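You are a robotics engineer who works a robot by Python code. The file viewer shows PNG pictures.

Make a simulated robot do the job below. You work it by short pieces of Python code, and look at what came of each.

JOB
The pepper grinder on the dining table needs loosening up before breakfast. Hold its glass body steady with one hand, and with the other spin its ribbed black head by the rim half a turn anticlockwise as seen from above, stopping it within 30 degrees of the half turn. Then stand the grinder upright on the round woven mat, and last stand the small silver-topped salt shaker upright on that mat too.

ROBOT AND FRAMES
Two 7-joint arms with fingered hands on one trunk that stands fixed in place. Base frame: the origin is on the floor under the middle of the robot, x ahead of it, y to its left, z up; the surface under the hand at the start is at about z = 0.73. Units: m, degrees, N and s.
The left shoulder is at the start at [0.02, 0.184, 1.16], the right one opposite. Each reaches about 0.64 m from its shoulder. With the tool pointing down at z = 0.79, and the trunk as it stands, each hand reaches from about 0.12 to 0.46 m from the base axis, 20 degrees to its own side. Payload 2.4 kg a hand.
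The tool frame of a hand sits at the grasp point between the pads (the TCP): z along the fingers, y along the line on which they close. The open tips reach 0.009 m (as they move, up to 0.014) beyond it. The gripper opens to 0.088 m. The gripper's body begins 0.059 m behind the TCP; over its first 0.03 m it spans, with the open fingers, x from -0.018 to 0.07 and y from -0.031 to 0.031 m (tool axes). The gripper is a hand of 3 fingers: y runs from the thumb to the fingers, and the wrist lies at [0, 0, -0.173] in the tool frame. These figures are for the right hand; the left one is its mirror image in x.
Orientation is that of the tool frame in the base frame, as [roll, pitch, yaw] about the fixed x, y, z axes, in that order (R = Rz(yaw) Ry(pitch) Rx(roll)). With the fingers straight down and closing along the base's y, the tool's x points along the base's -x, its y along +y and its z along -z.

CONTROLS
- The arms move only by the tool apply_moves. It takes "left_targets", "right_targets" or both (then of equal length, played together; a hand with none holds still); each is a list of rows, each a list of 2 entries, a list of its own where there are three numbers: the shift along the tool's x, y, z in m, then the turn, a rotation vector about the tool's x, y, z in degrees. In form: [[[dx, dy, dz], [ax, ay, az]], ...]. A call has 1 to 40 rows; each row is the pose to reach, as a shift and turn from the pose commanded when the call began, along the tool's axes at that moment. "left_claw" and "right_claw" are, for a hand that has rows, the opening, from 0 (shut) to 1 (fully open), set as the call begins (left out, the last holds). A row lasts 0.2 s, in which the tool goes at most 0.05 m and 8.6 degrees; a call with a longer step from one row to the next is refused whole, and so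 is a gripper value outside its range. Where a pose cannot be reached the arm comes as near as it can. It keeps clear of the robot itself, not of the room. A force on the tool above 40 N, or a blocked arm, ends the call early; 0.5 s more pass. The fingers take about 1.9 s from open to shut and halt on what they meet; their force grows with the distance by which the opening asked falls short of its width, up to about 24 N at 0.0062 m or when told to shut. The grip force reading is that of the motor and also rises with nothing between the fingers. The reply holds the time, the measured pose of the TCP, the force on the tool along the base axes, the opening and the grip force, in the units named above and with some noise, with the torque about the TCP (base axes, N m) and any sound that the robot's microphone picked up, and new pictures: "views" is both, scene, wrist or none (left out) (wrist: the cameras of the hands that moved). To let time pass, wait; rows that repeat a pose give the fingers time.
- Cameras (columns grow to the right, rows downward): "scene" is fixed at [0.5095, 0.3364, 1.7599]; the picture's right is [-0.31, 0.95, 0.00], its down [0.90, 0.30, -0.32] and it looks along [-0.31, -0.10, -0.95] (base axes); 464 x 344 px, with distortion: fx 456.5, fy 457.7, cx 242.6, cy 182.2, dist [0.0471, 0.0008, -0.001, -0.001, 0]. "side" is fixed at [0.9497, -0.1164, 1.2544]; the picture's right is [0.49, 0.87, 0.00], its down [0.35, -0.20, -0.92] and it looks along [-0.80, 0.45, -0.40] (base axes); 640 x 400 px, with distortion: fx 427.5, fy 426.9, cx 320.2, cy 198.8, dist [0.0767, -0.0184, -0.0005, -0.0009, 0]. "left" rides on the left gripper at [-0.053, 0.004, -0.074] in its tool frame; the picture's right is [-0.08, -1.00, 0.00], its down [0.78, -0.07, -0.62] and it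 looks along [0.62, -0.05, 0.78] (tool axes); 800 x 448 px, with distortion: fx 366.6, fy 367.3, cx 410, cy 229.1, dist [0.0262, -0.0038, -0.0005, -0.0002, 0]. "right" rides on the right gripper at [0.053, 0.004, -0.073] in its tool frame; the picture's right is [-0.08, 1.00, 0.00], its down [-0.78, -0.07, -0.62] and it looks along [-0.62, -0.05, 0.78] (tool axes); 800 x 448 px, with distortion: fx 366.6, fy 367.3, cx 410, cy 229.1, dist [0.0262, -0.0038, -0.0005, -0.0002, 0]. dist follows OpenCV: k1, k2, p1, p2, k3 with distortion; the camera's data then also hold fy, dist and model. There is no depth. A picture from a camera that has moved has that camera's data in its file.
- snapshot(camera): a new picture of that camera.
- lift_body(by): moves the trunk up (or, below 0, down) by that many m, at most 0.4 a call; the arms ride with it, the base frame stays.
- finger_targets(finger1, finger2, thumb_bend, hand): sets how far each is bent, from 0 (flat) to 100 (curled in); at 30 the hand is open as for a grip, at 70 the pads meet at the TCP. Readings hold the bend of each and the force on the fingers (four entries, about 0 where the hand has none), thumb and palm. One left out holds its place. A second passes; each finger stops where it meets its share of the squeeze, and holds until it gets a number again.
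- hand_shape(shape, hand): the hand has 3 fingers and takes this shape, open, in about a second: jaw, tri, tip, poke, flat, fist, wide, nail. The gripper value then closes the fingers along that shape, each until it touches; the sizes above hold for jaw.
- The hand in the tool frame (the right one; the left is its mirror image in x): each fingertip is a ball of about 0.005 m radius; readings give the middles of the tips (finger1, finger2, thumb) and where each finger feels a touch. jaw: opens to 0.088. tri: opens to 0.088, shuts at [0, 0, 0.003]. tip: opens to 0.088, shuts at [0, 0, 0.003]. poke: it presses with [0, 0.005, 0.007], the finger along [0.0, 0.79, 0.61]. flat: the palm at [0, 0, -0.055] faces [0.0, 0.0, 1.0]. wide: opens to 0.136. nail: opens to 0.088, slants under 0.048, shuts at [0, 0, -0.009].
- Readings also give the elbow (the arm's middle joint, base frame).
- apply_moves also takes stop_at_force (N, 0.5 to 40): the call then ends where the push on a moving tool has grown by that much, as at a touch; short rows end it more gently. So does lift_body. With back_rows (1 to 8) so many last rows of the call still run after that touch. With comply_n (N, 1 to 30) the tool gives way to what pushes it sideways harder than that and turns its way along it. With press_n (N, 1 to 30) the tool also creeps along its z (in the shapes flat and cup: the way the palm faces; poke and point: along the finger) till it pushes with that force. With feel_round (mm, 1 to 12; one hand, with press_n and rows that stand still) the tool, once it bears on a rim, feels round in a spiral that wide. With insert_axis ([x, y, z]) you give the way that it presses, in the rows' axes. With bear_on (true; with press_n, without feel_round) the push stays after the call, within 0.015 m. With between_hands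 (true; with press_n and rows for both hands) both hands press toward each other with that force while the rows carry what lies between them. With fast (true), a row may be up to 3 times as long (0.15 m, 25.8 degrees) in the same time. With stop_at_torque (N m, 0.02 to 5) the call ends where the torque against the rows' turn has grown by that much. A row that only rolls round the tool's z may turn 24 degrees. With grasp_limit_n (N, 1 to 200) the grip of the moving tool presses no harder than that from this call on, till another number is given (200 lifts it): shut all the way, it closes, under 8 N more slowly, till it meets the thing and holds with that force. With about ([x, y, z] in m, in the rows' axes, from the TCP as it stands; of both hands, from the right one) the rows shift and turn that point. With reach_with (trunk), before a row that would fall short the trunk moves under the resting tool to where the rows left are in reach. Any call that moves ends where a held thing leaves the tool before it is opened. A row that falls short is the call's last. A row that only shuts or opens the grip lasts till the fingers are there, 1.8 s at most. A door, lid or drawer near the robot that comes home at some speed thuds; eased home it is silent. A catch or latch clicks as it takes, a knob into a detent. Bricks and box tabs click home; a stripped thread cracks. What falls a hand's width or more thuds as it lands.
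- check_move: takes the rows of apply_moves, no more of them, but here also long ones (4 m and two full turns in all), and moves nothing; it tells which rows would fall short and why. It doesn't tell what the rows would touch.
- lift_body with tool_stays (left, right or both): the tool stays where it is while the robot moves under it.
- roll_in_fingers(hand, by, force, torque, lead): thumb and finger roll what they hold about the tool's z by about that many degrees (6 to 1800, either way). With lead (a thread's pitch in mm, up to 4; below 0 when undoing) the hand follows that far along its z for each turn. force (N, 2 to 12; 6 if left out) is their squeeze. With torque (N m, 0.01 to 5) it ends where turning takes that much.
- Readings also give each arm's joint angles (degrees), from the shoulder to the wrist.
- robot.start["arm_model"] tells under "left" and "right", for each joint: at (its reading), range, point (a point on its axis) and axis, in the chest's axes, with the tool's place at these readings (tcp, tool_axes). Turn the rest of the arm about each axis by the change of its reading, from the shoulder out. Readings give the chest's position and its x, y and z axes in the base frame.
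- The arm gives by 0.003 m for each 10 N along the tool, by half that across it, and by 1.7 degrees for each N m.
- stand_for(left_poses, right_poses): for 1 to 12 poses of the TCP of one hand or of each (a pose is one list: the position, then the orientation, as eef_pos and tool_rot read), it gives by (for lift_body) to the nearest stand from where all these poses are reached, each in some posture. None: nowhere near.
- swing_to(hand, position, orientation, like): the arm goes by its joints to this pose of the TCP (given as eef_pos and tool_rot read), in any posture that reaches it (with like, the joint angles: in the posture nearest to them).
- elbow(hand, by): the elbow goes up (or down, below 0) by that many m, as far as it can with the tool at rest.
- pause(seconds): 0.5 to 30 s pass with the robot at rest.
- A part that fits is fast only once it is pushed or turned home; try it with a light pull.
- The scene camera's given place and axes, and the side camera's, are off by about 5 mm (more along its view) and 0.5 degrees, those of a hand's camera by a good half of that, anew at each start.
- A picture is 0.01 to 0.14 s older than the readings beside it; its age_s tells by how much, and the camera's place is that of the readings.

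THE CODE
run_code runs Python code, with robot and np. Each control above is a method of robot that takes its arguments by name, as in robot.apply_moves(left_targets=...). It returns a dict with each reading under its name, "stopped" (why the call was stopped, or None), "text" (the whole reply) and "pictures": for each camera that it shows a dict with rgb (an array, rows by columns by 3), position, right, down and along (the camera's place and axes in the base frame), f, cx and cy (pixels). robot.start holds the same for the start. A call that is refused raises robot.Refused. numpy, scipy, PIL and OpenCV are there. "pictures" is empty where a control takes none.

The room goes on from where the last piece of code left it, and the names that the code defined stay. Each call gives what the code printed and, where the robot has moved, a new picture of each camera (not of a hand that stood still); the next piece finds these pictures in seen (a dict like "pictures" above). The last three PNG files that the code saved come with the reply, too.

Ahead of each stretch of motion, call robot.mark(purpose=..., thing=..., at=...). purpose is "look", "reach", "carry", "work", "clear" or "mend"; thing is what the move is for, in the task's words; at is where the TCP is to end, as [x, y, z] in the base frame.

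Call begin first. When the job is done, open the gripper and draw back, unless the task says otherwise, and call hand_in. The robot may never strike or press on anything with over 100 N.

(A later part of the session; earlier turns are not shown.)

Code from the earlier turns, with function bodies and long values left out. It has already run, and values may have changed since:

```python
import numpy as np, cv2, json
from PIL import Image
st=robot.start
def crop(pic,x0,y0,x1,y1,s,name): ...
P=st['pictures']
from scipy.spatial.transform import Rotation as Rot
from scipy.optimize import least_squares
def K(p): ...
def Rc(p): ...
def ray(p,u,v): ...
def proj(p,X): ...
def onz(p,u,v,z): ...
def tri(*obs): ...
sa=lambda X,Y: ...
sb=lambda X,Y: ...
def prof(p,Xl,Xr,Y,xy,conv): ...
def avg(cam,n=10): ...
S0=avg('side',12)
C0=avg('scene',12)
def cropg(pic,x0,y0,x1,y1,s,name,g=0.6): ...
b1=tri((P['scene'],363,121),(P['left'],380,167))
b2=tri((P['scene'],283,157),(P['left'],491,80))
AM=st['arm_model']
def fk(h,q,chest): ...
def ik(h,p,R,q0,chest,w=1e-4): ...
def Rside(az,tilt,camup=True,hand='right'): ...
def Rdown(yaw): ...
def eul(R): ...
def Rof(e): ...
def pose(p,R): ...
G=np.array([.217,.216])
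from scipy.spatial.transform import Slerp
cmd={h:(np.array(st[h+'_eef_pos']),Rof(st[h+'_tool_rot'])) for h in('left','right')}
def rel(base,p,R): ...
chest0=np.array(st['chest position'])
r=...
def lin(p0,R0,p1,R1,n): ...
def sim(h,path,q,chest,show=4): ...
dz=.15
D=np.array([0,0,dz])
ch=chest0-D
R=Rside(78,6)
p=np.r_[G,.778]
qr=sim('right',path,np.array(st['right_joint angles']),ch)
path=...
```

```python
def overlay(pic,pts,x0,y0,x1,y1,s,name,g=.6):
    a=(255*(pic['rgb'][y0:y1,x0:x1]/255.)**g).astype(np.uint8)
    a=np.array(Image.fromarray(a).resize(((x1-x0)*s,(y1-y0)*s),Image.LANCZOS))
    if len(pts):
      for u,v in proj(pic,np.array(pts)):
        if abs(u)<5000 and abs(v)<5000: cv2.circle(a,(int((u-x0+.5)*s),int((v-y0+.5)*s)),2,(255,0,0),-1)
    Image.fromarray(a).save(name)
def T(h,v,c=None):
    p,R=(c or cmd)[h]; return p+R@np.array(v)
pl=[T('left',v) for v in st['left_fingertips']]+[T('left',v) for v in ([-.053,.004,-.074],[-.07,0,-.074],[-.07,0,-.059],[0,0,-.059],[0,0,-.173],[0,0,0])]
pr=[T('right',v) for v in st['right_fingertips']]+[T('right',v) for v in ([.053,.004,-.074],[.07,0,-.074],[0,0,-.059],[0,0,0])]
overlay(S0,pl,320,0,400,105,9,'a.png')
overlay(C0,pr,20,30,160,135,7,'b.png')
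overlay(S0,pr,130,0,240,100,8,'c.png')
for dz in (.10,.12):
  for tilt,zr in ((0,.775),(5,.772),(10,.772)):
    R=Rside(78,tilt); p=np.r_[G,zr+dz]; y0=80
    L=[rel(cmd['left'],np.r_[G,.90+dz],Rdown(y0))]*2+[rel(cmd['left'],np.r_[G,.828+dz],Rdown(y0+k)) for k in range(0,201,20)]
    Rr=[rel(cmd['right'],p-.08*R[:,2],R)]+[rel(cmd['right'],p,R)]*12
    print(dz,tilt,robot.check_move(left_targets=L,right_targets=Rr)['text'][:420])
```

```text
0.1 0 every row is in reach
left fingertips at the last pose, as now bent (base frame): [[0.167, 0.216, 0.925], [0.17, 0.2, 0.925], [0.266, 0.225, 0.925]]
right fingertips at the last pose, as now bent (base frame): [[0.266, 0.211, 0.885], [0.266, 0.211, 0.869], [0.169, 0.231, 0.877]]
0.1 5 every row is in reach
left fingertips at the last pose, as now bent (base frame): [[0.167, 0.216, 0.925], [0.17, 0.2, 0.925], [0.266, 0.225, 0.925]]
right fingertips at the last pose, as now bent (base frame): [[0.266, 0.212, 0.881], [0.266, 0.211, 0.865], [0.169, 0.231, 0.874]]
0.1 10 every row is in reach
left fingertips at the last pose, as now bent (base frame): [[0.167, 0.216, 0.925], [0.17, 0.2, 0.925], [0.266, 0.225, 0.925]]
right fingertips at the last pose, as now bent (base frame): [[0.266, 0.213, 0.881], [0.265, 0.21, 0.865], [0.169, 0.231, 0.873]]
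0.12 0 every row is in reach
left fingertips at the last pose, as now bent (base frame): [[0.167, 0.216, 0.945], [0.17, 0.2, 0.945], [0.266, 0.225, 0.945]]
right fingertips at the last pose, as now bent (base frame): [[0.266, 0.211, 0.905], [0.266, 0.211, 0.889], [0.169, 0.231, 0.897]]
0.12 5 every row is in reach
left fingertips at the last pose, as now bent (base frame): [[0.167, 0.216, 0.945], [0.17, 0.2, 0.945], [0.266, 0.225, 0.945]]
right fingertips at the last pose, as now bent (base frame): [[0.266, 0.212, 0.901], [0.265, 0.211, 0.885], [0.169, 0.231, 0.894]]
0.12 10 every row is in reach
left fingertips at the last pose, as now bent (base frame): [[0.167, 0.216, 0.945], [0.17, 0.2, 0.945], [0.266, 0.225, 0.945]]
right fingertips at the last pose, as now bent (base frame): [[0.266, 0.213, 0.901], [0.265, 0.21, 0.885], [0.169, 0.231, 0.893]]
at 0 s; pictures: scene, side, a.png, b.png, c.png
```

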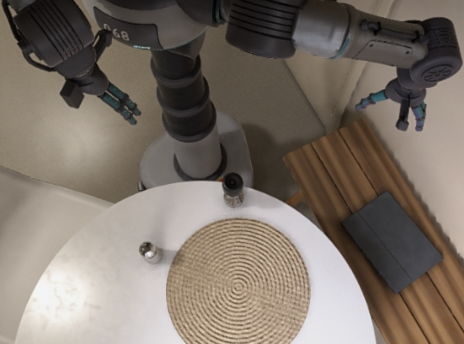

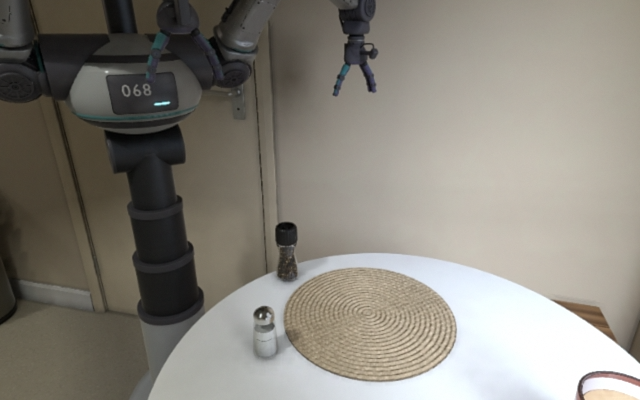

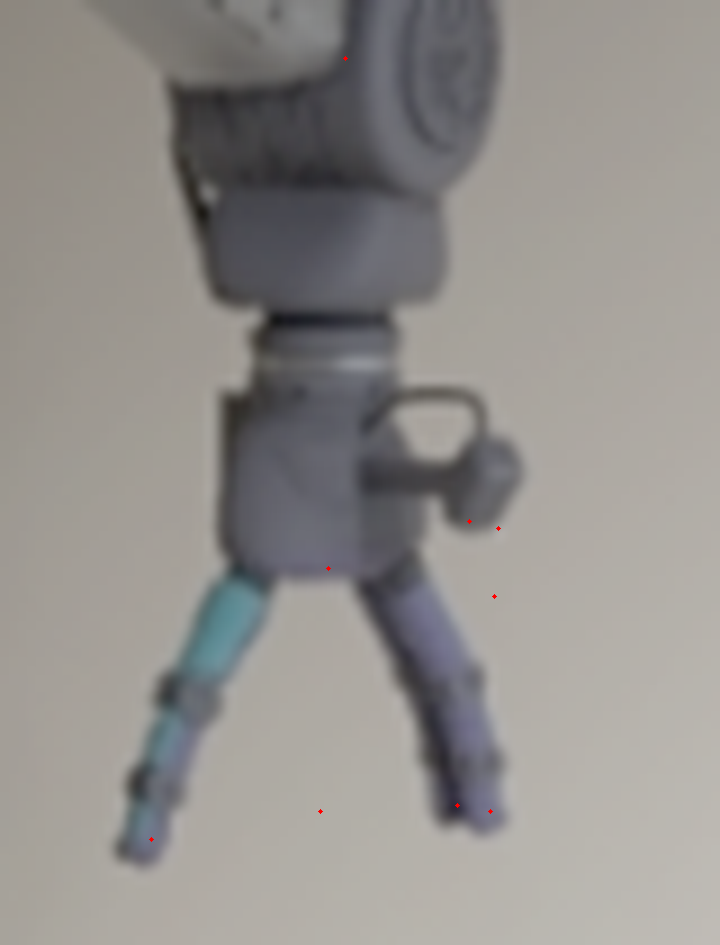

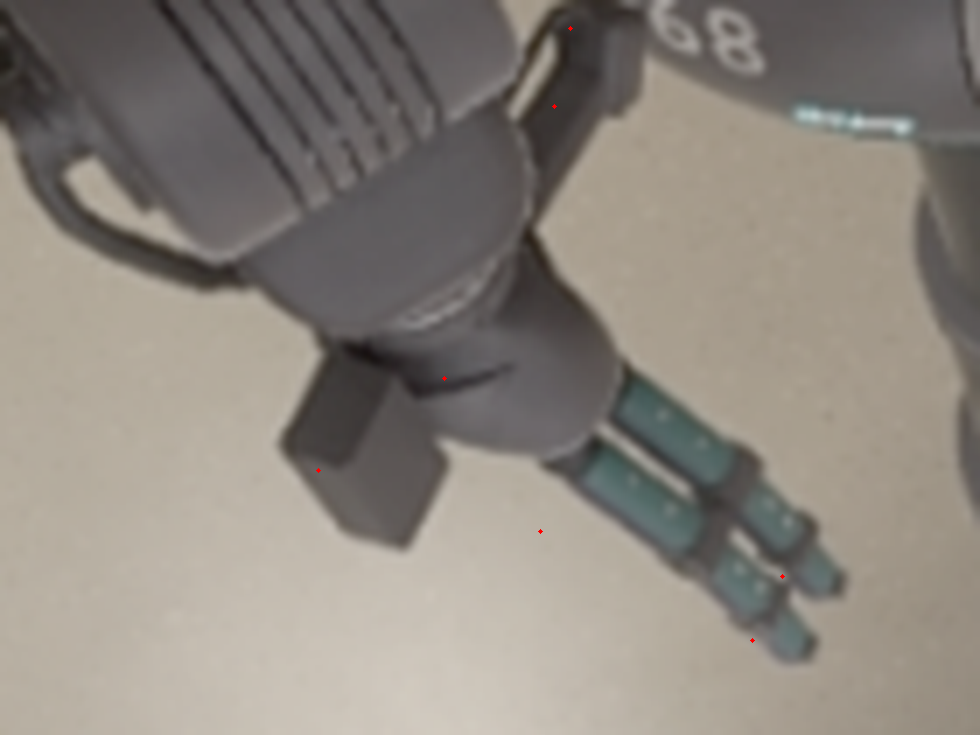

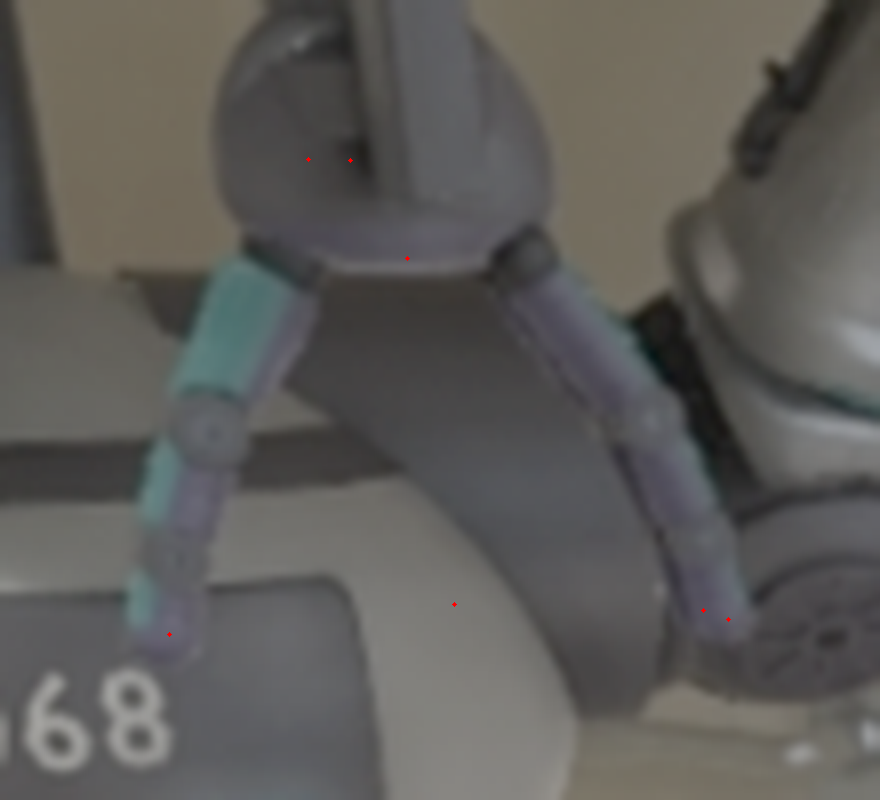

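```python
cs=lambda X,Y:(S0,130+(X+.5)/8-.5,0+(Y+.5)/8-.5)
cb=lambda X,Y:(C0,20+(X+.5)/7-.5,30+(Y+.5)/7-.5)
p0,R0=cmd['right']
for a,b in [((410,200),(345,530)),((478,200),(405,547)),((478,170),(447,462))]:
    X,e=tri(cs(*a),cb(*b)); print(X,e,R0.T@(X-p0))
print('check tips')
for a,b in [((715,620),(795,640))]:
    X,e=tri(cs(*a),cb(*b)); print(X,e,R0.T@(X-p0))
cropg(C0,0,0,200,140,6,'a.png')
cropg(C0,330,0,464,140,7,'b.png')
```

```text
[0.3093 0.0339 1.2352] [0.0037, 0.0037] [-0.0367 -0.0034 -0.0673]
[0.3089 0.0454 1.2352] [0.0039, 0.0039] [-0.0364  0.008  -0.0673]
[0.2929 0.0491 1.24  ] [0.0029, 0.0029] [-0.0204  0.0118 -0.0721]
check tips
[0.2745 0.0893 1.1606] [0.004, 0.004] [-0.0018  0.0519  0.0073]
at 0 s; pictures: a.png, b.png
```

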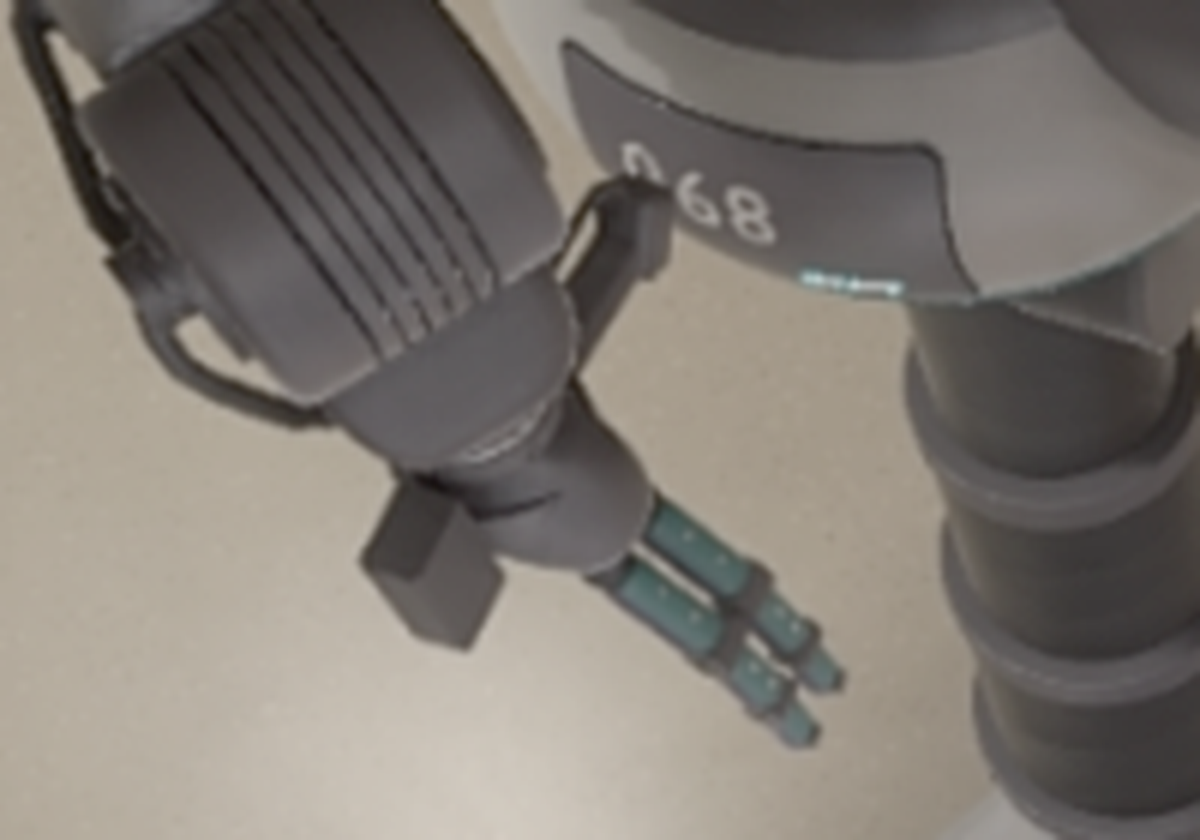

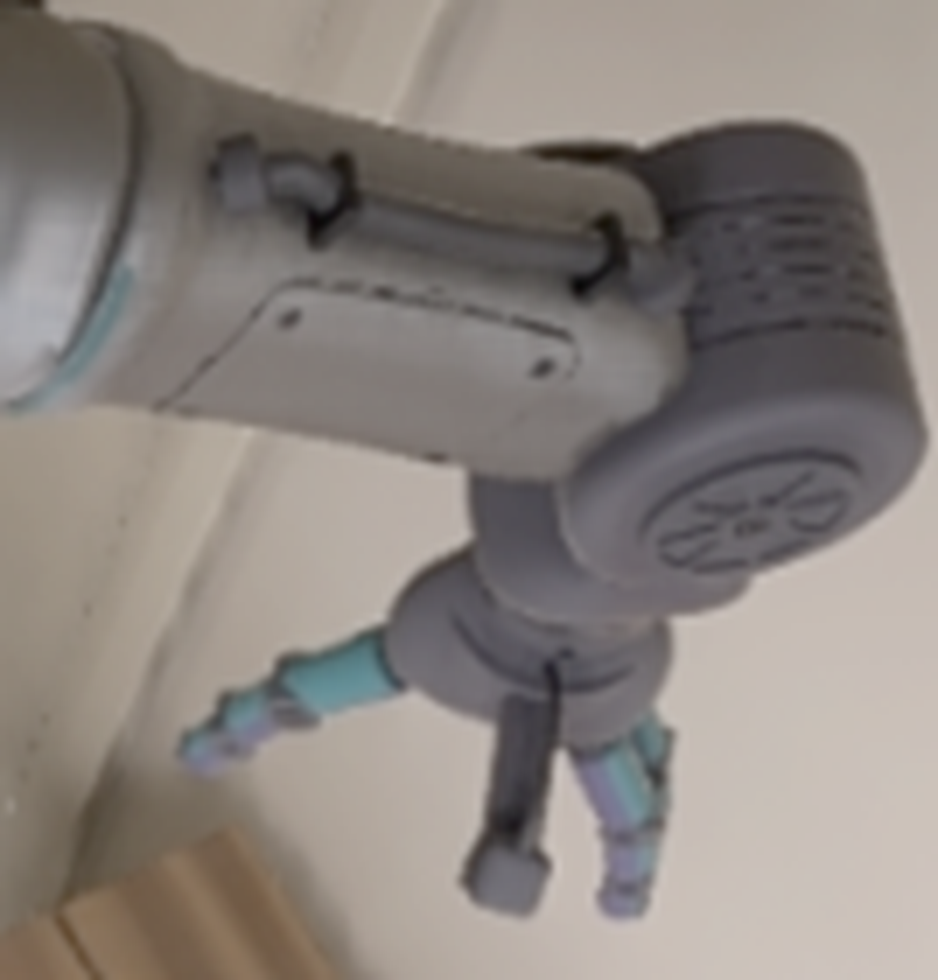

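```python
for dz in (.08,.10,.12):
    D=np.array([0,0,dz])
    R=Rside(75,8); p=np.r_[G,.78]+D; y0=80
    Rm=Rside(57,8); pm=np.array([.335,.272,.784])+D
    Rr=[rel(cmd['right'],p-.08*R[:,2],R),rel(cmd['right'],p,R),rel(cmd['right'],p+[0,0,.025],R),rel(cmd['right'],pm+[0,0,.02],Rm),rel(cmd['right'],pm,Rm)]
    print(dz,robot.check_move(right_targets=Rr)['text'][:330])
    q,e,pts=ik('right',pm,Rm,qr,chest0); print(q.round(0),e,pts[3]-D)
    L=[rel(cmd['left'],np.r_[G,.90+dz],Rdown(y0))]+[rel(cmd['left'],np.r_[G,.828+dz],Rdown(y0+k)) for k in range(0,201,20)]+[rel(cmd['left'],np.r_[G,.91+dz],Rdown(260)),rel(cmd['left'],[.405,.086,.87+dz],Rdown(180)),rel(cmd['left'],[.405,.086,.77+dz],Rdown(180)),rel(cmd['left'],[.42,.205,.775+dz],Rdown(180))]
    print(dz,robot.check_move(left_targets=L)['text'][:330])
```

```text
0.08 right hand would fall short: row 4, 5 (row 4: the arm would meet the robot's body; short by 0.02 m and 3.0 degrees; the last pose is in reach with the trunk moved by -0.1 m; with reach_with the robot looks for a place from which the rows are in reach)
right fingertips at the last pose, as now bent (base frame): [[0.379, 0.251, 0
[ 40. -23.  90.  38. -89.  18.  46.] 0.01694818006561961 [ 0.1547 -0.0663  0.9185]
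0.08 every row is in reach
left fingertips at the last pose, as now bent (base frame): [[0.428, 0.254, 0.852], [0.412, 0.254, 0.852], [0.42, 0.155, 0.852]]
0.1 right hand would fall short: row 4, 5 (row 4: the arm would meet the robot's body; short by 0.022 m and 3.0 degrees; the last pose is in reach with the trunk moved by -0.1 m; with reach_with the robot looks for a place from which the rows are in reach)
right fingertips at the last pose, as now bent (base frame): [[0.379, 0.251, 
[ 42. -23.  90.  41. -79.  18.  38.] 0.008730609544242892 [ 0.1599 -0.0663  0.903 ]
0.1 every row is in reach
left fingertips at the last pose, as now bent (base frame): [[0.428, 0.254, 0.872], [0.412, 0.254, 0.872], [0.42, 0.155, 0.872]]
0.12 right hand would fall short: row 4, 5 (row 4: the arm would meet the robot's body; short by 0.007 m and 1.0 degrees; the last pose is in reach with the trunk moved by -0.05 m; with reach_with the robot looks for a place from which the rows are in reach)
right fingertips at the last pose, as now bent (base frame): [[0.379, 0.251,
[ 44. -23.  90.  44. -69.  18.  28.] 0.001357977704537427 [ 0.1654 -0.0663  0.888 ]
0.12 left hand would fall short: row 15 (row 15: the arm would meet the other arm; short by 0.022 m and 0.0 degrees; another posture of the arm reaches the last pose; with reach_with the robot looks for a place from which the rows are in reach)
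left fingertips at the last pose, as now bent (base frame): [[0.428, 0.254, 0.892], [0.412
at 0 s; pictures: scene, side
```

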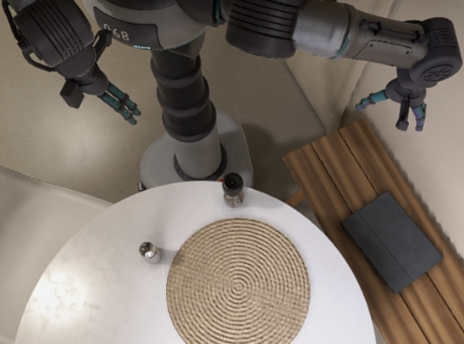

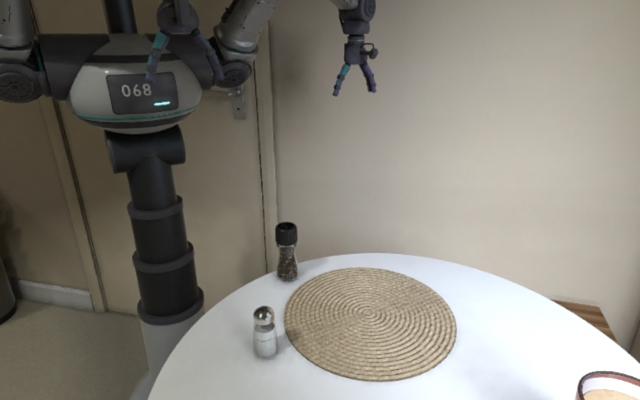

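```python
def smooth(t): return t*t*(3-2*t)
def path_curve(wps,Rs,n=None,vmax=.035,wmax=7.5,ease=True):
    # wps: way points (bezier control points), Rs: start and end orientation
    W=np.array(wps,float)
    def bez(t):
        B=W.copy()
        while len(B)>1: B=B[:-1]*(1-t)+B[1:]*t
        return B[0]
    s=Slerp([0,1],Rot.from_matrix(Rs))
    def make(n):
        u=np.linspace(0,1,n+1); t=(0.5*u+0.5*smooth(u)) if ease else u
        return [(bez(k),s(min(1,max(0,k))).as_matrix()) for k in t]
    if n: return make(n)[1:]
    for n in range(1,60):
        Q=make(n)
        if all(np.linalg.norm(b[0]-a[0])<=vmax and np.degrees(Rot.from_matrix(a[1].T@b[1]).magnitude())<=wmax for a,b in zip(Q,Q[1:])): return Q[1:]
def rows_of(h,path,D=0): return [rel(cmd[h],p+D,R) for p,R in path]
dz=.12; D=np.array([0,0,dz])
for az,xy in ((68,(.335,.25)),(65,(.345,.245)),(75,(.335,.25))):
    R=Rside(75,8); p=np.r_[G,.78]+D
    Rm=Rside(az,8); pm=np.array([*xy,.784])+D
    Rr=[rel(cmd['right'],p-.08*R[:,2],R),rel(cmd['right'],p,R),rel(cmd['right'],p+[0,0,.025],R),rel(cmd['right'],pm+[0,0,.02],Rm),rel(cmd['right'],pm,Rm)]
    print(az,xy,robot.check_move(right_targets=Rr)['text'][:200])
Rg=Rside(75,8); pg=np.r_[G,.78]; pre=pg-.075*Rg[:,2]
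pr0=cmd['right'][0]-D; pl0=cmd['left'][0]-D
PR=path_curve([pr0,[.23,.07,.86],pre],[cmd['right'][1],Rg],wmax=8.3); n=len(PR); print(n)
PL=path_curve([pl0,[.2,.33,.94],np.r_[G,.90]],[cmd['left'][1],Rdown(75)],n=n)
print(robot.check_move(left_targets=rows_of('left',PL,D),right_targets=rows_of('right',PR,D))['text'])
sim('right',PR,np.array(st['right_joint angles']),chest0-D)
sim('left',PL,np.array(st['left_joint angles']),chest0-D)
```

```text
68 (0.335, 0.25) every row is in reach
right fingertips at the last pose, as now bent (base frame): [[0.382, 0.238, 0.913], [0.381, 0.236, 0.897], [0.29, 0.273, 0.905]]
65 (0.345, 0.245) every row is in reach
right fingertips at the last pose, as now bent (base frame): [[0.391, 0.23, 0.913], [0.391, 0.228, 0.897], [0.301, 0.27, 0.905]]
75 (0.335, 0.25) every row is in reach
right fingertips at the last pose, as now bent (base frame): [[0.384, 0.244, 0.913], [0.383, 0.241, 0.897], [0.287, 0.267, 0.905]]
19
every row is in reach
left fingertips at the last pose, as now bent (base frame): [[0.262, 0.196, 1.017], [0.266, 0.211, 1.017], [0.169, 0.229, 1.017]]
right fingertips at the last pose, as now bent (base frame): [[0.246, 0.138, 0.919], [0.246, 0.136, 0.904], [0.15, 0.162, 0.912]]
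3 [0.2592 0.049  0.9899] [146.   1.  53.  96. -15. -58. -22.] err 0.0000 elbow [ 0.1685 -0.167   1.2289] wrist [0.2815 0.0105 1.1572]
7 [0.2401 0.0703 0.916 ] [131.   8.  50. 113.  -8. -26. -17.] err 0.0000 elbow [ 0.2126 -0.1966  1.1842] wrist [ 0.275  -0.0267  1.055 ]
11 [0.2208 0.0988 0.8509] [ 99.  17.  56. 120.  -9.   6. -19.] err 0.0000 elbow [ 0.2548 -0.2348  1.0604] wrist [ 0.2378 -0.0479  0.9412]
15 [0.2052 0.1281 0.8076] [ 58.  22.  72. 116. -26.  20. -18.] err 0.0000 elbow [ 0.2118 -0.2508  0.9101] wrist [ 0.1845 -0.0379  0.8521]
18 [0.1978 0.1443 0.7904] [ 36.  20.  84. 110. -41.  20. -13.] err 0.0000 elbow [ 0.1546 -0.241   0.8484] wrist [ 0.1534 -0.0213  0.8145]
3 [0.1365 0.4121 0.9616] [140.   0. -83. 121.  46. -62. -34.] err 0.0000 elbow [0.1772 0.211  1.2207] wrist [0.1365 0.4119 1.1347]
7 [0.1701 0.355  0.9451] [143. -12. -70. 131.  48. -56. -48.] err 0.0000 elbow [0.1717 0.1602 1.2256] wrist [0.1701 0.3549 1.1182]
11 [0.1971 0.2939 0.9261] [147. -22. -53. 138.  53. -51. -64.] err 0.0000 elbow [0.1574 0.1149 1.2251] wrist [0.1971 0.2939 1.0992]
15 [0.2122 0.2417 0.9089] [156. -23. -32. 141.  52. -41. -70.] err 0.0000 elbow [0.1324 0.1039 1.2371] wrist [0.2123 0.2418 1.082 ]
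18 [0.217 0.216 0.9  ] [158. -23. -22. 142.  52. -37. -75.] err 0.0000 elbow [0.1254 0.1003 1.2393] wrist [0.2171 0.2161 1.0731]
at 0 s; pictures: scene, side
```

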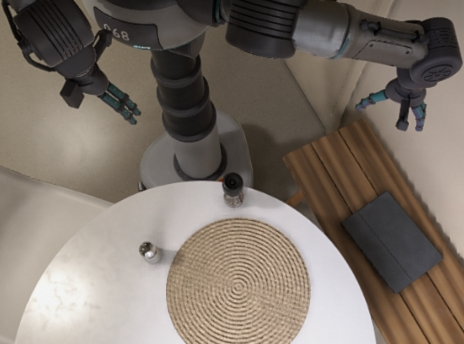

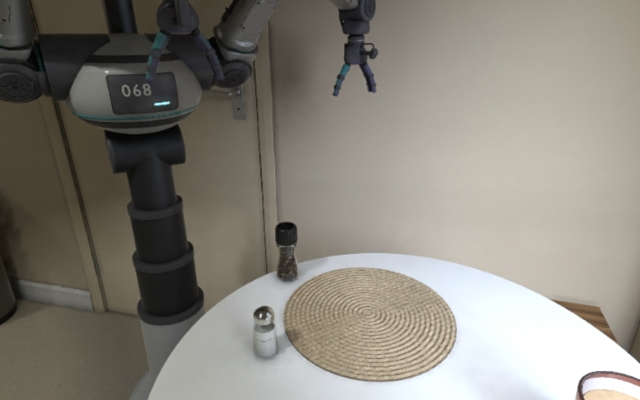

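```python
robot.mark(purpose='reach',thing='pepper grinder',at=[float(v) for v in pg])
r=robot.lift_body(by=-0.12)
print(r['text'])
def sync(r,hs=('left','right')):
    for h in hs: cmd[h]=(np.array(r[h+'_eef_pos']),Rof(r[h+'_tool_rot']))
sync(r)
Y0=100
PR=path_curve([cmd['right'][0],[.23,.07,.86],pre],[cmd['right'][1],Rg],wmax=8.3); n=len(PR)
PL=path_curve([cmd['left'][0],[.2,.33,.94],np.r_[G,.895]],[cmd['left'][1],Rdown(Y0)],n=n)
c=robot.check_move(left_targets=rows_of('left',PL),right_targets=rows_of('right',PR)); print(c['text'])
def go(left=None,right=None,**kw):
    a={}
    if left: a['left_targets']=rows_of('left',left)
    if right: a['right_targets']=rows_of('right',right)
    r=robot.apply_moves(**a,**kw)
    if left: cmd['left']=left[-1]
    if right: cmd['right']=right[-1]
    if r['stopped']: print('STOPPED',r['stopped'])
    return r
if c['text'].startswith('every row'):
    r=go(PL,PR); print(r['text'])
```

```text
t: 2.0
left_eef_pos: [0.1078, 0.4532, 0.9719]
left_tool_rot: [179.8, 0.0, 180.0]
left_ft_force: [-0.1, 0.4, 0.3]
left_wrist_torque: [0.0, -0.01, 0.01]
left_gripper_width: 0.088
left_grip_force: 0.1
left_shape: jaw
left_bend: [30.0, 30.0, 30.0]
left_finger forces: [0.0, 0.1, 0.1, 0.1, 0.0, 0.1]
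left_fingertips: [[-0.0075, 0.0482, 0.003], [0.009, 0.0494, 0.0036], [0.0004, -0.0506, 0.0027]]
left_joint angles: [138.5, 9.7, -90.8, 112.0, 46.0, -67.3, -22.9]
left_elbow: [0.1718, 0.2481, 1.215]
right_eef_pos: [0.2735, 0.0382, 1.0488]
right_tool_rot: [180.0, 0.2, -179.9]
right_ft_force: [-0.4, -0.1, -0.5]
right_wrist_torque: [-0.01, 0.01, 0.04]
right_gripper_width: 0.0879
right_grip_force: 0.1
right_shape: jaw
right_bend: [30.0, 30.0, 30.0]
right_finger forces: [0.0, 0.0, 0.0, 0.0, 0.0, 0.1]
right_fingertips: [[0.0079, 0.0489, 0.0046], [-0.0077, 0.0489, 0.0044], [-0.0006, -0.0501, 0.0025]]
right_joint angles: [151.4, -4.6, 56.0, 81.4, -21.5, -78.9, -32.4]
right_elbow: [0.1457, -0.1435, 1.2415]
trunk travel left (down, up): [-0.253, 0.577]
chest position: [0.0005, -0.0005, 1.0402]
chest axes: [[1.0, 0.0, -0.0002], [0.0, 1.0, -0.0002], [0.0002, 0.0002, 1.0]]
every row is in reach
left fingertips at the last pose, as now bent (base frame): [[0.268, 0.215, 0.893], [0.265, 0.231, 0.893], [0.169, 0.206, 0.893]]
right fingertips at the last pose, as now bent (base frame): [[0.246, 0.137, 0.798], [0.245, 0.135, 0.783], [0.149, 0.161, 0.791]]
t: 6.3
left_eef_pos: [0.2182, 0.2147, 0.8958]
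left_tool_rot: [-179.9, 0.2, 100.0]
left_ft_force: [-0.5, -0.5, -0.3]
left_wrist_torque: [0.0, -0.01, -0.02]
left_gripper_width: 0.088
left_grip_force: 0.1
left_shape: jaw
left_bend: [30.0, 30.0, 30.0]
left_finger forces: [0.1, 0.0, 0.1, 0.1, 0.1, 0.0]
left_fingertips: [[-0.0075, 0.0482, 0.003], [0.009, 0.0494, 0.0036], [0.0004, -0.0506, 0.0027]]
left_joint angles: [160.1, -15.2, -17.4, 141.4, 42.5, -30.2, -40.4]
left_elbow: [0.1231, 0.1277, 1.2516]
right_eef_pos: [0.1961, 0.1454, 0.7909]
right_tool_rot: [-178.2, -82.2, 73.3]
right_ft_force: [0.0, 0.1, -0.9]
right_wrist_torque: [0.04, 0.02, 0.02]
right_gripper_width: 0.0879
right_grip_force: 0.0
right_shape: jaw
right_bend: [30.0, 30.0, 30.0]
right_finger forces: [0.1, 0.0, 0.1, 0.0, 0.1, 0.0]
right_fingertips: [[0.0079, 0.0489, 0.0046], [-0.0077, 0.0489, 0.0044], [-0.0006, -0.0501, 0.0025]]
right_joint angles: [33.4, 19.9, 86.8, 109.4, -38.5, 18.1, -17.4]
right_elbow: [0.1458, -0.2405, 0.8435]
left joints allow a turn about the tool's z of: [240.0, -220.0]
right joints allow a turn about the tool's z of: [300.0, -230.0]
trunk travel left (down, up): [-0.253, 0.577]
chest position: [0.0005, -0.0008, 1.0403]
chest axes: [[1.0, 0.0, -0.0001], [0.0, 1.0, 0.0001], [0.0001, -0.0001, 1.0]]
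at 6 s; pictures: scene, right, left, side
```

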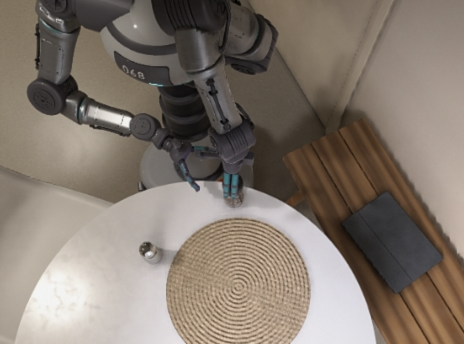

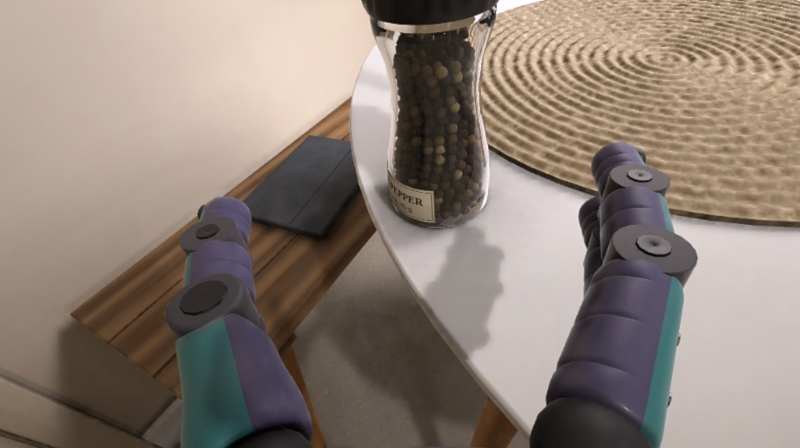

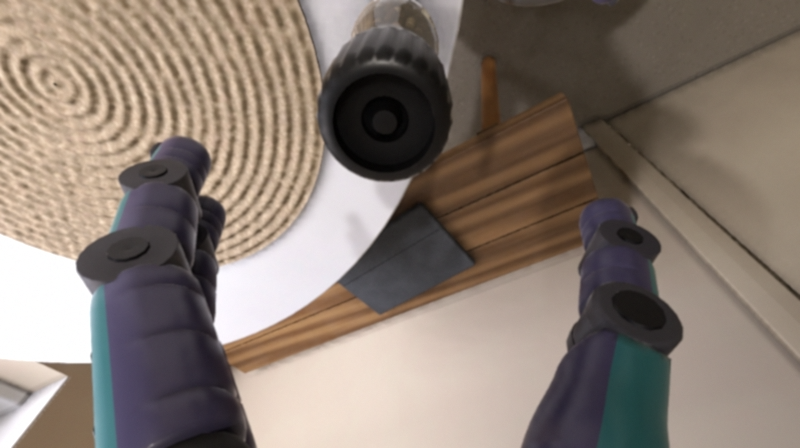

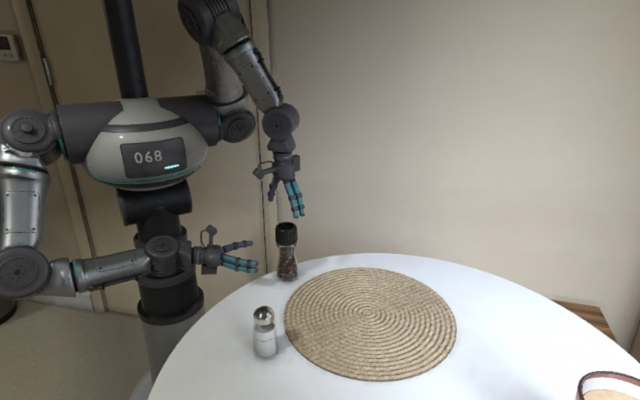

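```python
L1=avg('left',6); R1=avg('right',6); S1=avg('side',8)
def circ(c,rad,z,n=48): a=np.linspace(0,2*np.pi,n,endpoint=False); return list(np.c_[c[0]+rad*np.cos(a),c[1]+rad*np.sin(a),np.full(n,z)])
overlay(L1,circ(G,.020,.847)+circ(G,.023,.838),290,0,490,200,5,'a.png',g=.5)
overlay(R1,circ(G,.023,.808)+circ(G,.024,.735)+circ(G,.0185,.785),330,0,540,245,4,'b.png',g=.6)
overlay(S1,[T('left',v,{'left':(np.array(r['left_eef_pos']),Rof(r['left_tool_rot']))}) for v in r['left_fingertips']]+[T('right',v,{'right':(np.array(r['right_eef_pos']),Rof(r['right_tool_rot']))}) for v in r['right_fingertips']],190,160,320,290,7,'c.png')
print(onz(L1,57,83,.731),onz(R1,668,57,.731), tri((L1,57,83),(R1,668,57)))
print(L1['position'],R1['position'])
```

```text
[0.4234 0.2901 0.731 ] [0.4227 0.2929 0.731 ] (array([0.4212, 0.29  , 0.7325]), [0.0012, 0.0012])
[0.231  0.1635 0.9701] [0.1844 0.0797 0.8532]
at 6 s; pictures: a.png, b.png, c.png
```

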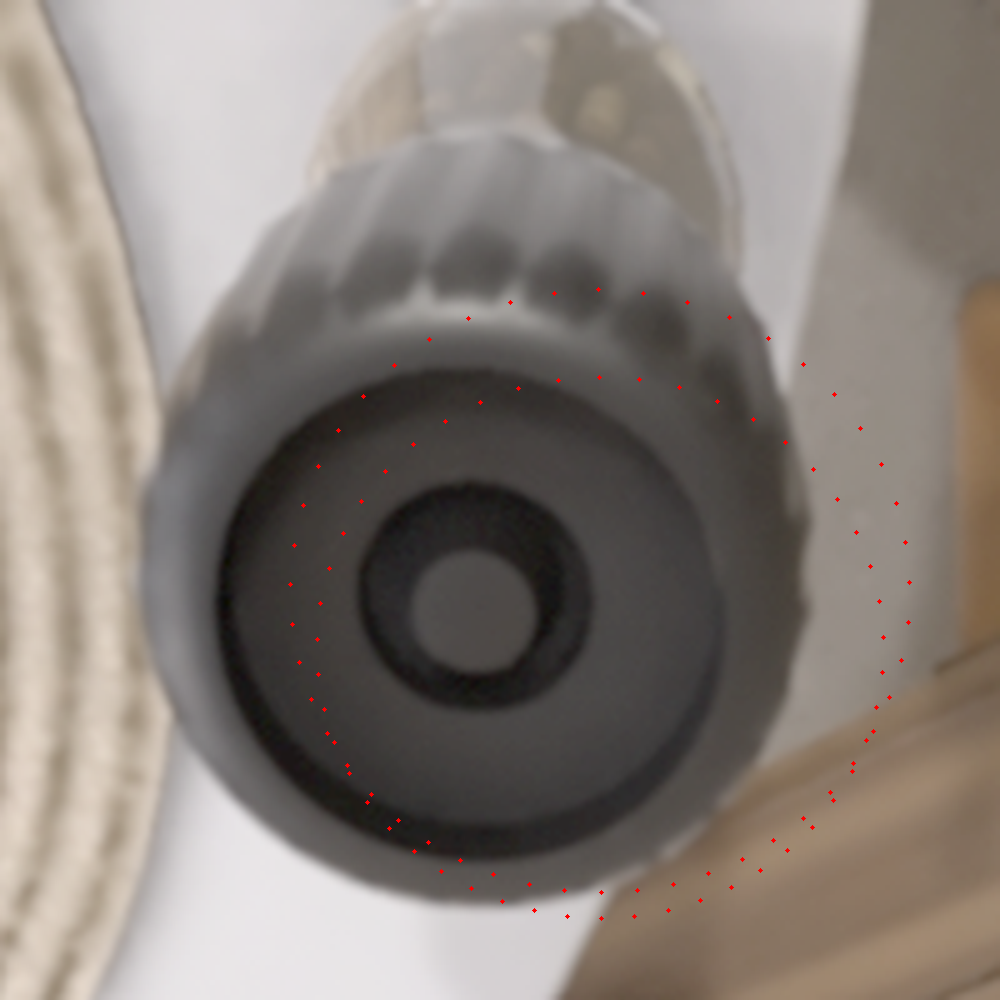

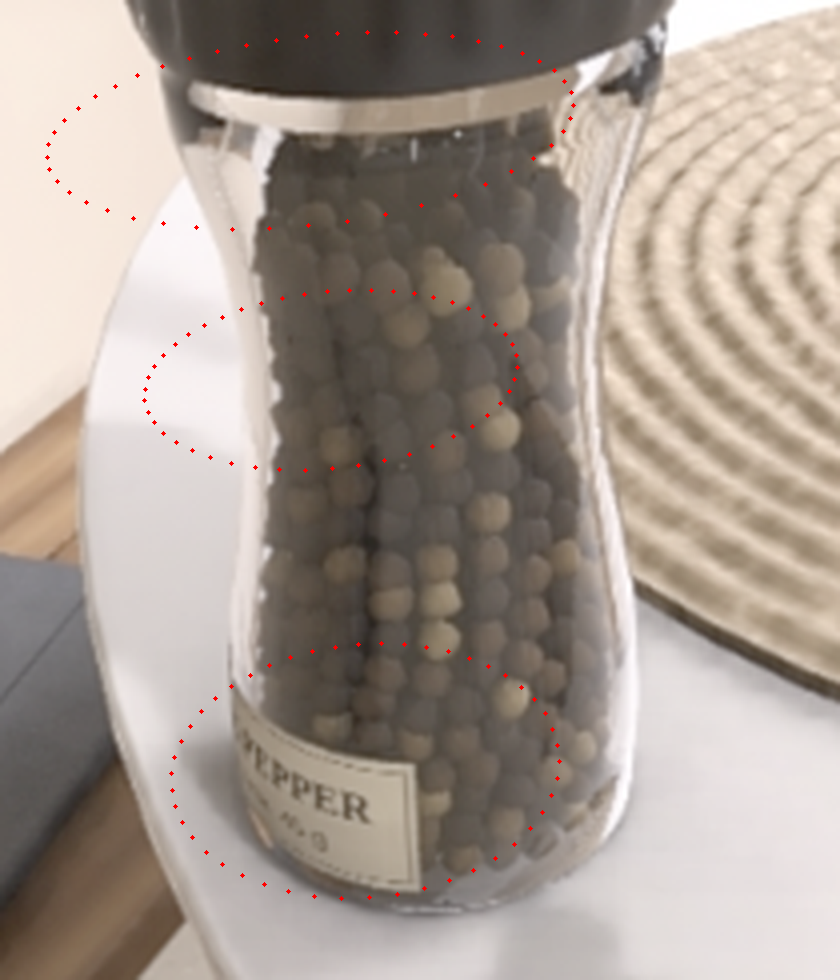

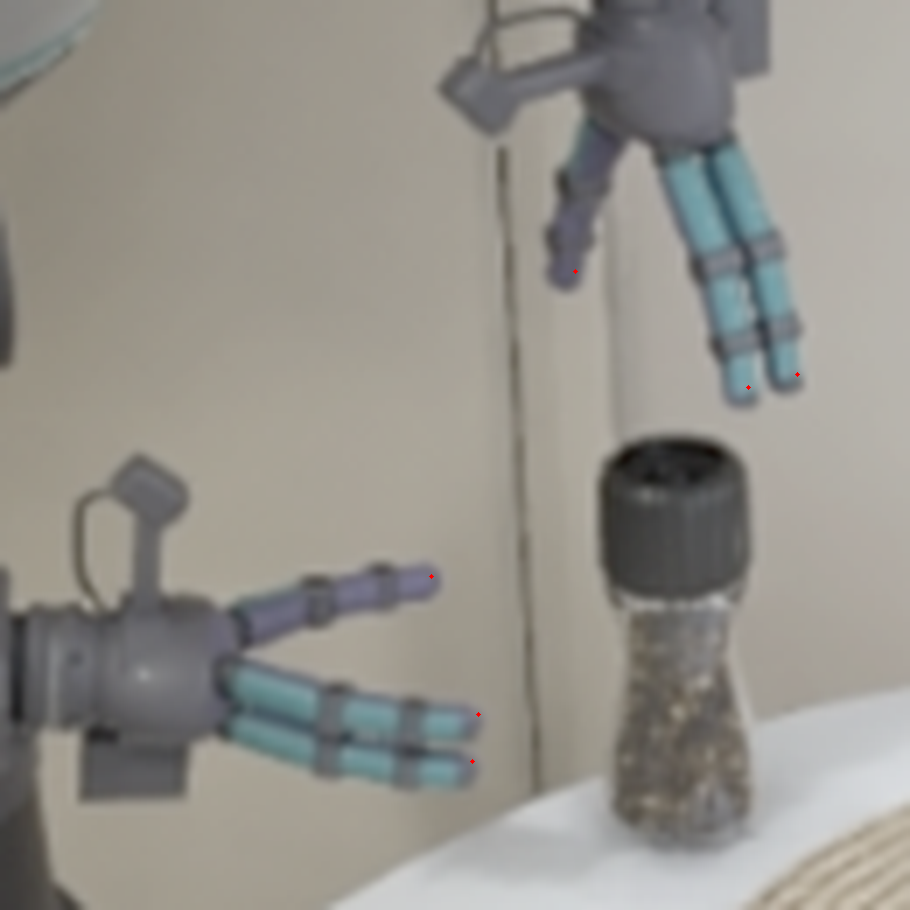

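```python
la=lambda X,Y:(L1,290+(X+.5)/5-.5,(Y+.5)/5-.5)
rb=lambda X,Y:(R1,330+(X+.5)/4-.5,(Y+.5)/4-.5)
sc=lambda X,Y:(S1,190+(X+.5)/7-.5,160+(Y+.5)/7-.5)
# side camera offset from fingertips (seen minus predicted), crop px
off=np.mean([[566-575,274-271],[742-748,391-387],[787-797,377-374],[425-431,580-577],[467-478,721-714],[462-472,770-761]],0); print(off)
inner=[(218,600),(470,367),(725,610),(480,860),(290,435),(650,435),(655,790),(295,780)]
for z in (.847,.851,.855,.859):
    Q=np.array([onz(*la(*a),z) for a in inner])[:,:2]
    f=least_squares(lambda v:np.linalg.norm(Q-v[:2],axis=1)-v[2],[.22,.21,.017])
    print(z,f.x,np.abs(f.fun).max(),'side',onz(*sc(672-off[0],461-off[1]),z))
print('tri',tri(la(472,612),sc(672-off[0],461-off[1])))
# right camera: vertical plane through the axis
def bearing(obs):
    o,d=ray(*obs); return np.degrees(np.arctan2(d[1],d[0]))
o=R1['position']
for nm,a,b in [('head',(128,2),(676,5)),('waist',(243,400),(603,365)),('base',(228,750),(637,720))]:
    b1,b2=bearing(rb(*a)),bearing(rb(*b)); m=np.radians((b1+b2)/2)
    t=(.2145-o[1])/np.sin(m); print(nm,b1,b2,o[:2]+t*np.array([np.cos(m),np.sin(m)]),'dia',2*t*np.sin(np.radians(b1-b2)/2))
# fingertips in the hand cameras
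cl={'left':(np.array(r['left_eef_pos']),Rof(r['left_tool_rot'])),'right':(np.array(r['right_eef_pos']),Rof(r['right_tool_rot']))}
overlay(L1,[T('left',v,cl) for v in r['left_fingertips']],100,110,700,290,2,'a.png')
overlay(R1,[T('right',v,cl) for v in r['right_fingertips']],150,110,750,290,2,'b.png')
print(proj(L1,np.array([T('left',v,cl) for v in r['left_fingertips']])),proj(R1,np.array([T('right',v,cl) for v in r['right_fingertips']])))
```

```text
[-8.6667  4.8333]
0.847 [0.2262 0.2154 0.0177] 0.0003313602400008553 side [0.2141 0.2185 0.847 ]
0.851 [0.2264 0.2137 0.0171] 0.00032059532584357425 side [0.2213 0.2152 0.851 ]
0.855 [0.2266 0.212  0.0166] 0.0003098258558004961 side [0.2286 0.2119 0.855 ]
0.859 [0.2267 0.2103 0.016 ] 0.0002990586671424711 side [0.2358 0.2086 0.859 ]
tri (array([0.2271, 0.2118, 0.854 ]), [0.0007, 0.0007])
head 82.21809966756041 63.817809989532535 [0.2256 0.2145] dia 0.04506985192109632
waist 80.15632597071536 65.55300560452646 [0.226  0.2145] dia 0.03585788937349082
base 83.21529437186871 63.00610568861656 [0.2253 0.2145] dia 0.04943227231503881
[[202.8236 162.5747]
 [216.0433 217.4557]
 [600.2359 219.0861]] [[609.5334 156.6891]
 [594.5709 210.85  ]
 [214.8425 219.119 ]]
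at 6 s; pictures: a.png, b.png
```

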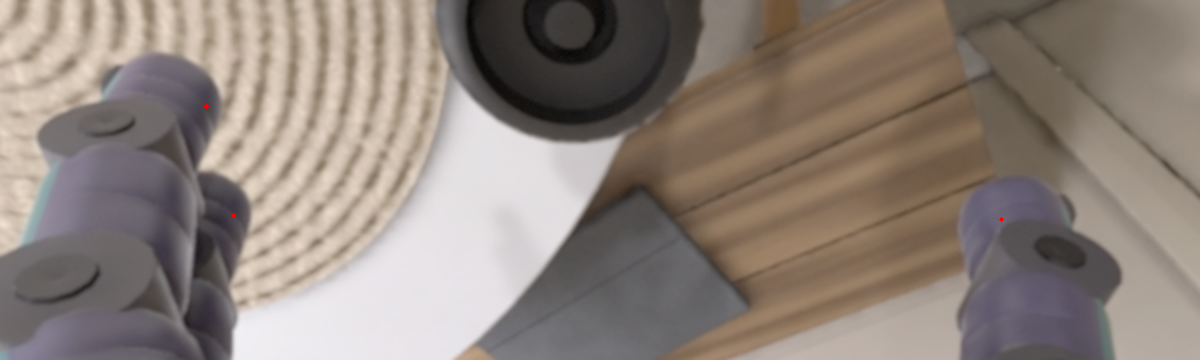

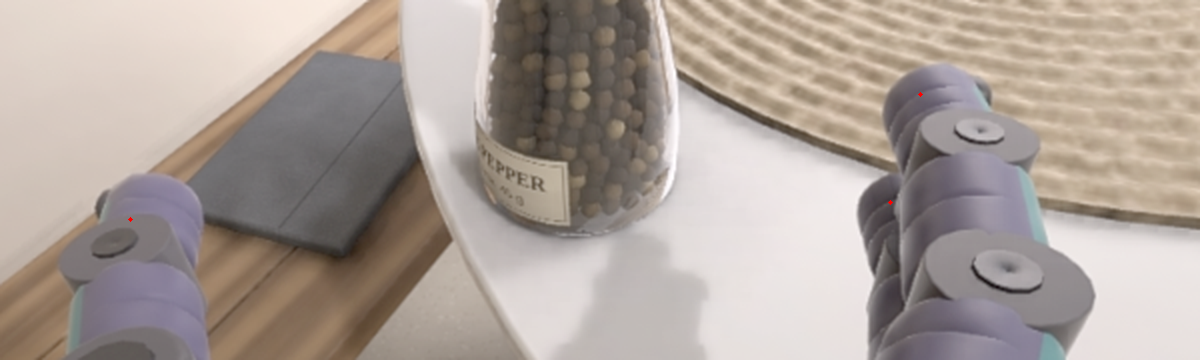

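```python
G=np.array([.2235,.2135])
o,d=ray(*rb(400,92)); hd=np.linalg.norm(G-o[:2]); print('head bottom z',o[2]+d[2]*(hd-.0215)/np.linalg.norm(d[:2]))
o,d=ray(*rb(420,385)); print('waist z',o[2]+d[2]*(hd)/np.linalg.norm(d[:2]))
o,d=ray(*rb(432,912)); print('base z',o[2]+d[2]*(hd-.021)/np.linalg.norm(d[:2]))
pg=np.r_[G,.786]+0.001*Rg[:,2]
robot.mark(purpose='reach',thing='glass body of the pepper grinder',at=[float(v) for v in pg])
PR=path_curve([cmd['right'][0],pg-.035*Rg[:,2],pg],[Rg,Rg],n=6)
r=go(right=PR); print(r['text'])
```

```text
head bottom z 0.8163635014692618
waist z 0.7832430277998587
base z 0.7295420762894187
t: 7.7
left_eef_pos: [0.2182, 0.2151, 0.8957]
left_tool_rot: [-179.9, 0.2, 100.0]
left_ft_force: [0.2, 0.2, -0.7]
left_wrist_torque: [0.02, 0.02, 0.01]
left_gripper_width: 0.088
left_grip_force: 0.0
left_shape: jaw
left_bend: [30.0, 30.0, 30.0]
left_finger forces: [0.0, 0.0, 0.0, 0.0, 0.0, 0.1]
left_fingertips: [[-0.0075, 0.0482, 0.003], [0.009, 0.0494, 0.0036], [0.0004, -0.0506, 0.0027]]
left_joint angles: [160.1, -15.2, -17.4, 141.4, 42.5, -30.3, -40.4]
left_elbow: [0.1231, 0.1277, 1.2516]
right_eef_pos: [0.2224, 0.2135, 0.7859]
right_tool_rot: [-179.1, -82.2, 74.0]
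right_ft_force: [-0.2, 0.7, 0.4]
right_wrist_torque: [-0.03, -0.04, 0.01]
right_gripper_width: 0.0879
right_grip_force: 0.1
right_shape: jaw
right_bend: [30.0, 30.0, 30.0]
right_finger forces: [0.0, 0.0, 0.0, 0.1, 0.0, 0.0]
right_fingertips: [[0.0079, 0.0489, 0.0046], [-0.0077, 0.0489, 0.0044], [-0.0006, -0.0501, 0.0025]]
right_joint angles: [35.8, 3.0, 88.6, 89.3, -37.4, 14.3, -15.3]
right_elbow: [0.159, -0.1699, 0.846]
right joints allow a turn about the tool's z of: [230.0, -230.0]
trunk travel left (down, up): [-0.253, 0.577]
chest position: [0.0005, -0.0005, 1.0403]
chest axes: [[1.0, 0.0, -0.0002], [0.0, 1.0, -0.0002], [0.0002, 0.0002, 1.0]]
at 8 s; pictures: scene, right, side
```

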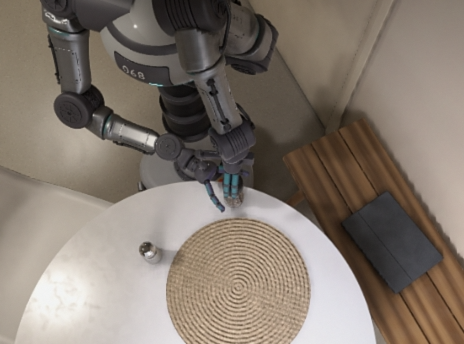

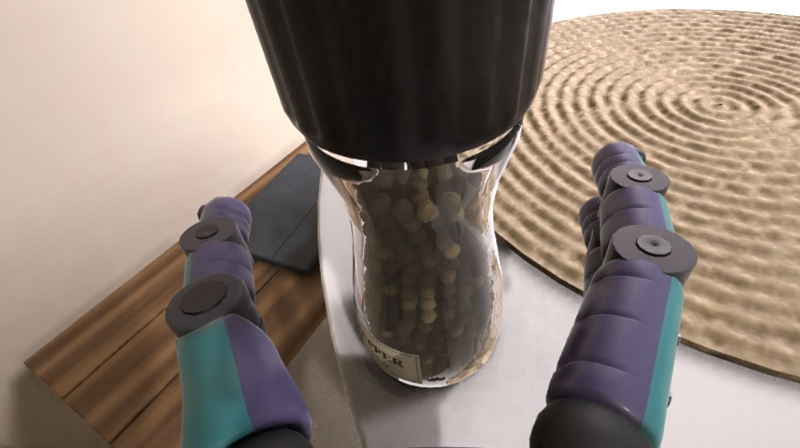

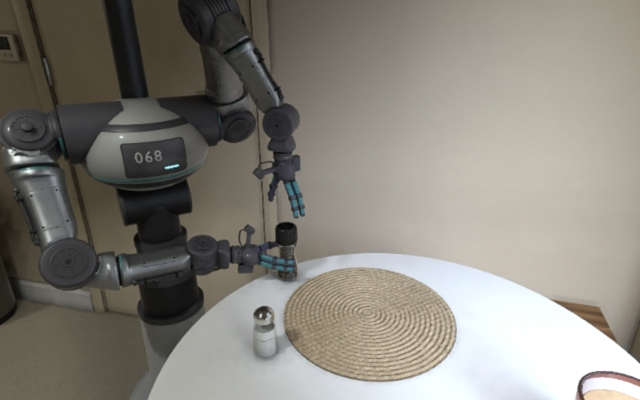

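```python
R2=avg('right',6); L2=avg('left',4)
overlay(R2,circ(G,.0225,.825)+circ(G,.0245,.74)+circ(G,.018,.785),230,0,580,400,2,'a.png',g=.55)
def b_(p,u,v): return bearing((p,u,v))
# features on the body seen in both views
for nm,a,b in [('corn',(445,287),(426.5,212)),('corn2',(498,430),(452,250)),('corn3',(440,640),(429,317)),('label corner',(417,765),(419,356))]:
    X,e=tri(rb(*a),(R2,*b)); print(nm,X,e,np.linalg.norm(X[:2]-G))
for nm,a,b,dia in [('waist',(354,235),(496,222),.0359),('base',(356,335),(503,305),.0494),('head',(262,50),(549,45),.0451)]:
    b1,b2=b_(R2,*a),b_(R2,*b); m=np.radians((b1+b2)/2); t=dia/2/np.sin(np.radians(b1-b2)/2)
    print(nm,b1-b2,R2['position'][:2]+t*np.array([np.cos(m),np.sin(m)]))
Image.fromarray(L2['rgb']).save('b.png')
```

```text
corn [0.2238 0.1983 0.7989] [0.0003, 0.0003] 0.015180664923898805
corn2 [0.2291 0.1992 0.7843] [0.0005, 0.0005] 0.01532448854503142
corn3 [0.2215 0.1954 0.7654] [0.0004, 0.0004] 0.01822754669032784
label corner [0.2171 0.1918 0.7533] [0.0002, 0.0002] 0.022589925818180548
waist 31.314158704582162 [0.2268 0.2126]
base 43.187923278351704 [0.2252 0.2136]
head 40.55510368971771 [0.2261 0.2113]
at 8 s; pictures: a.png, b.png
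```

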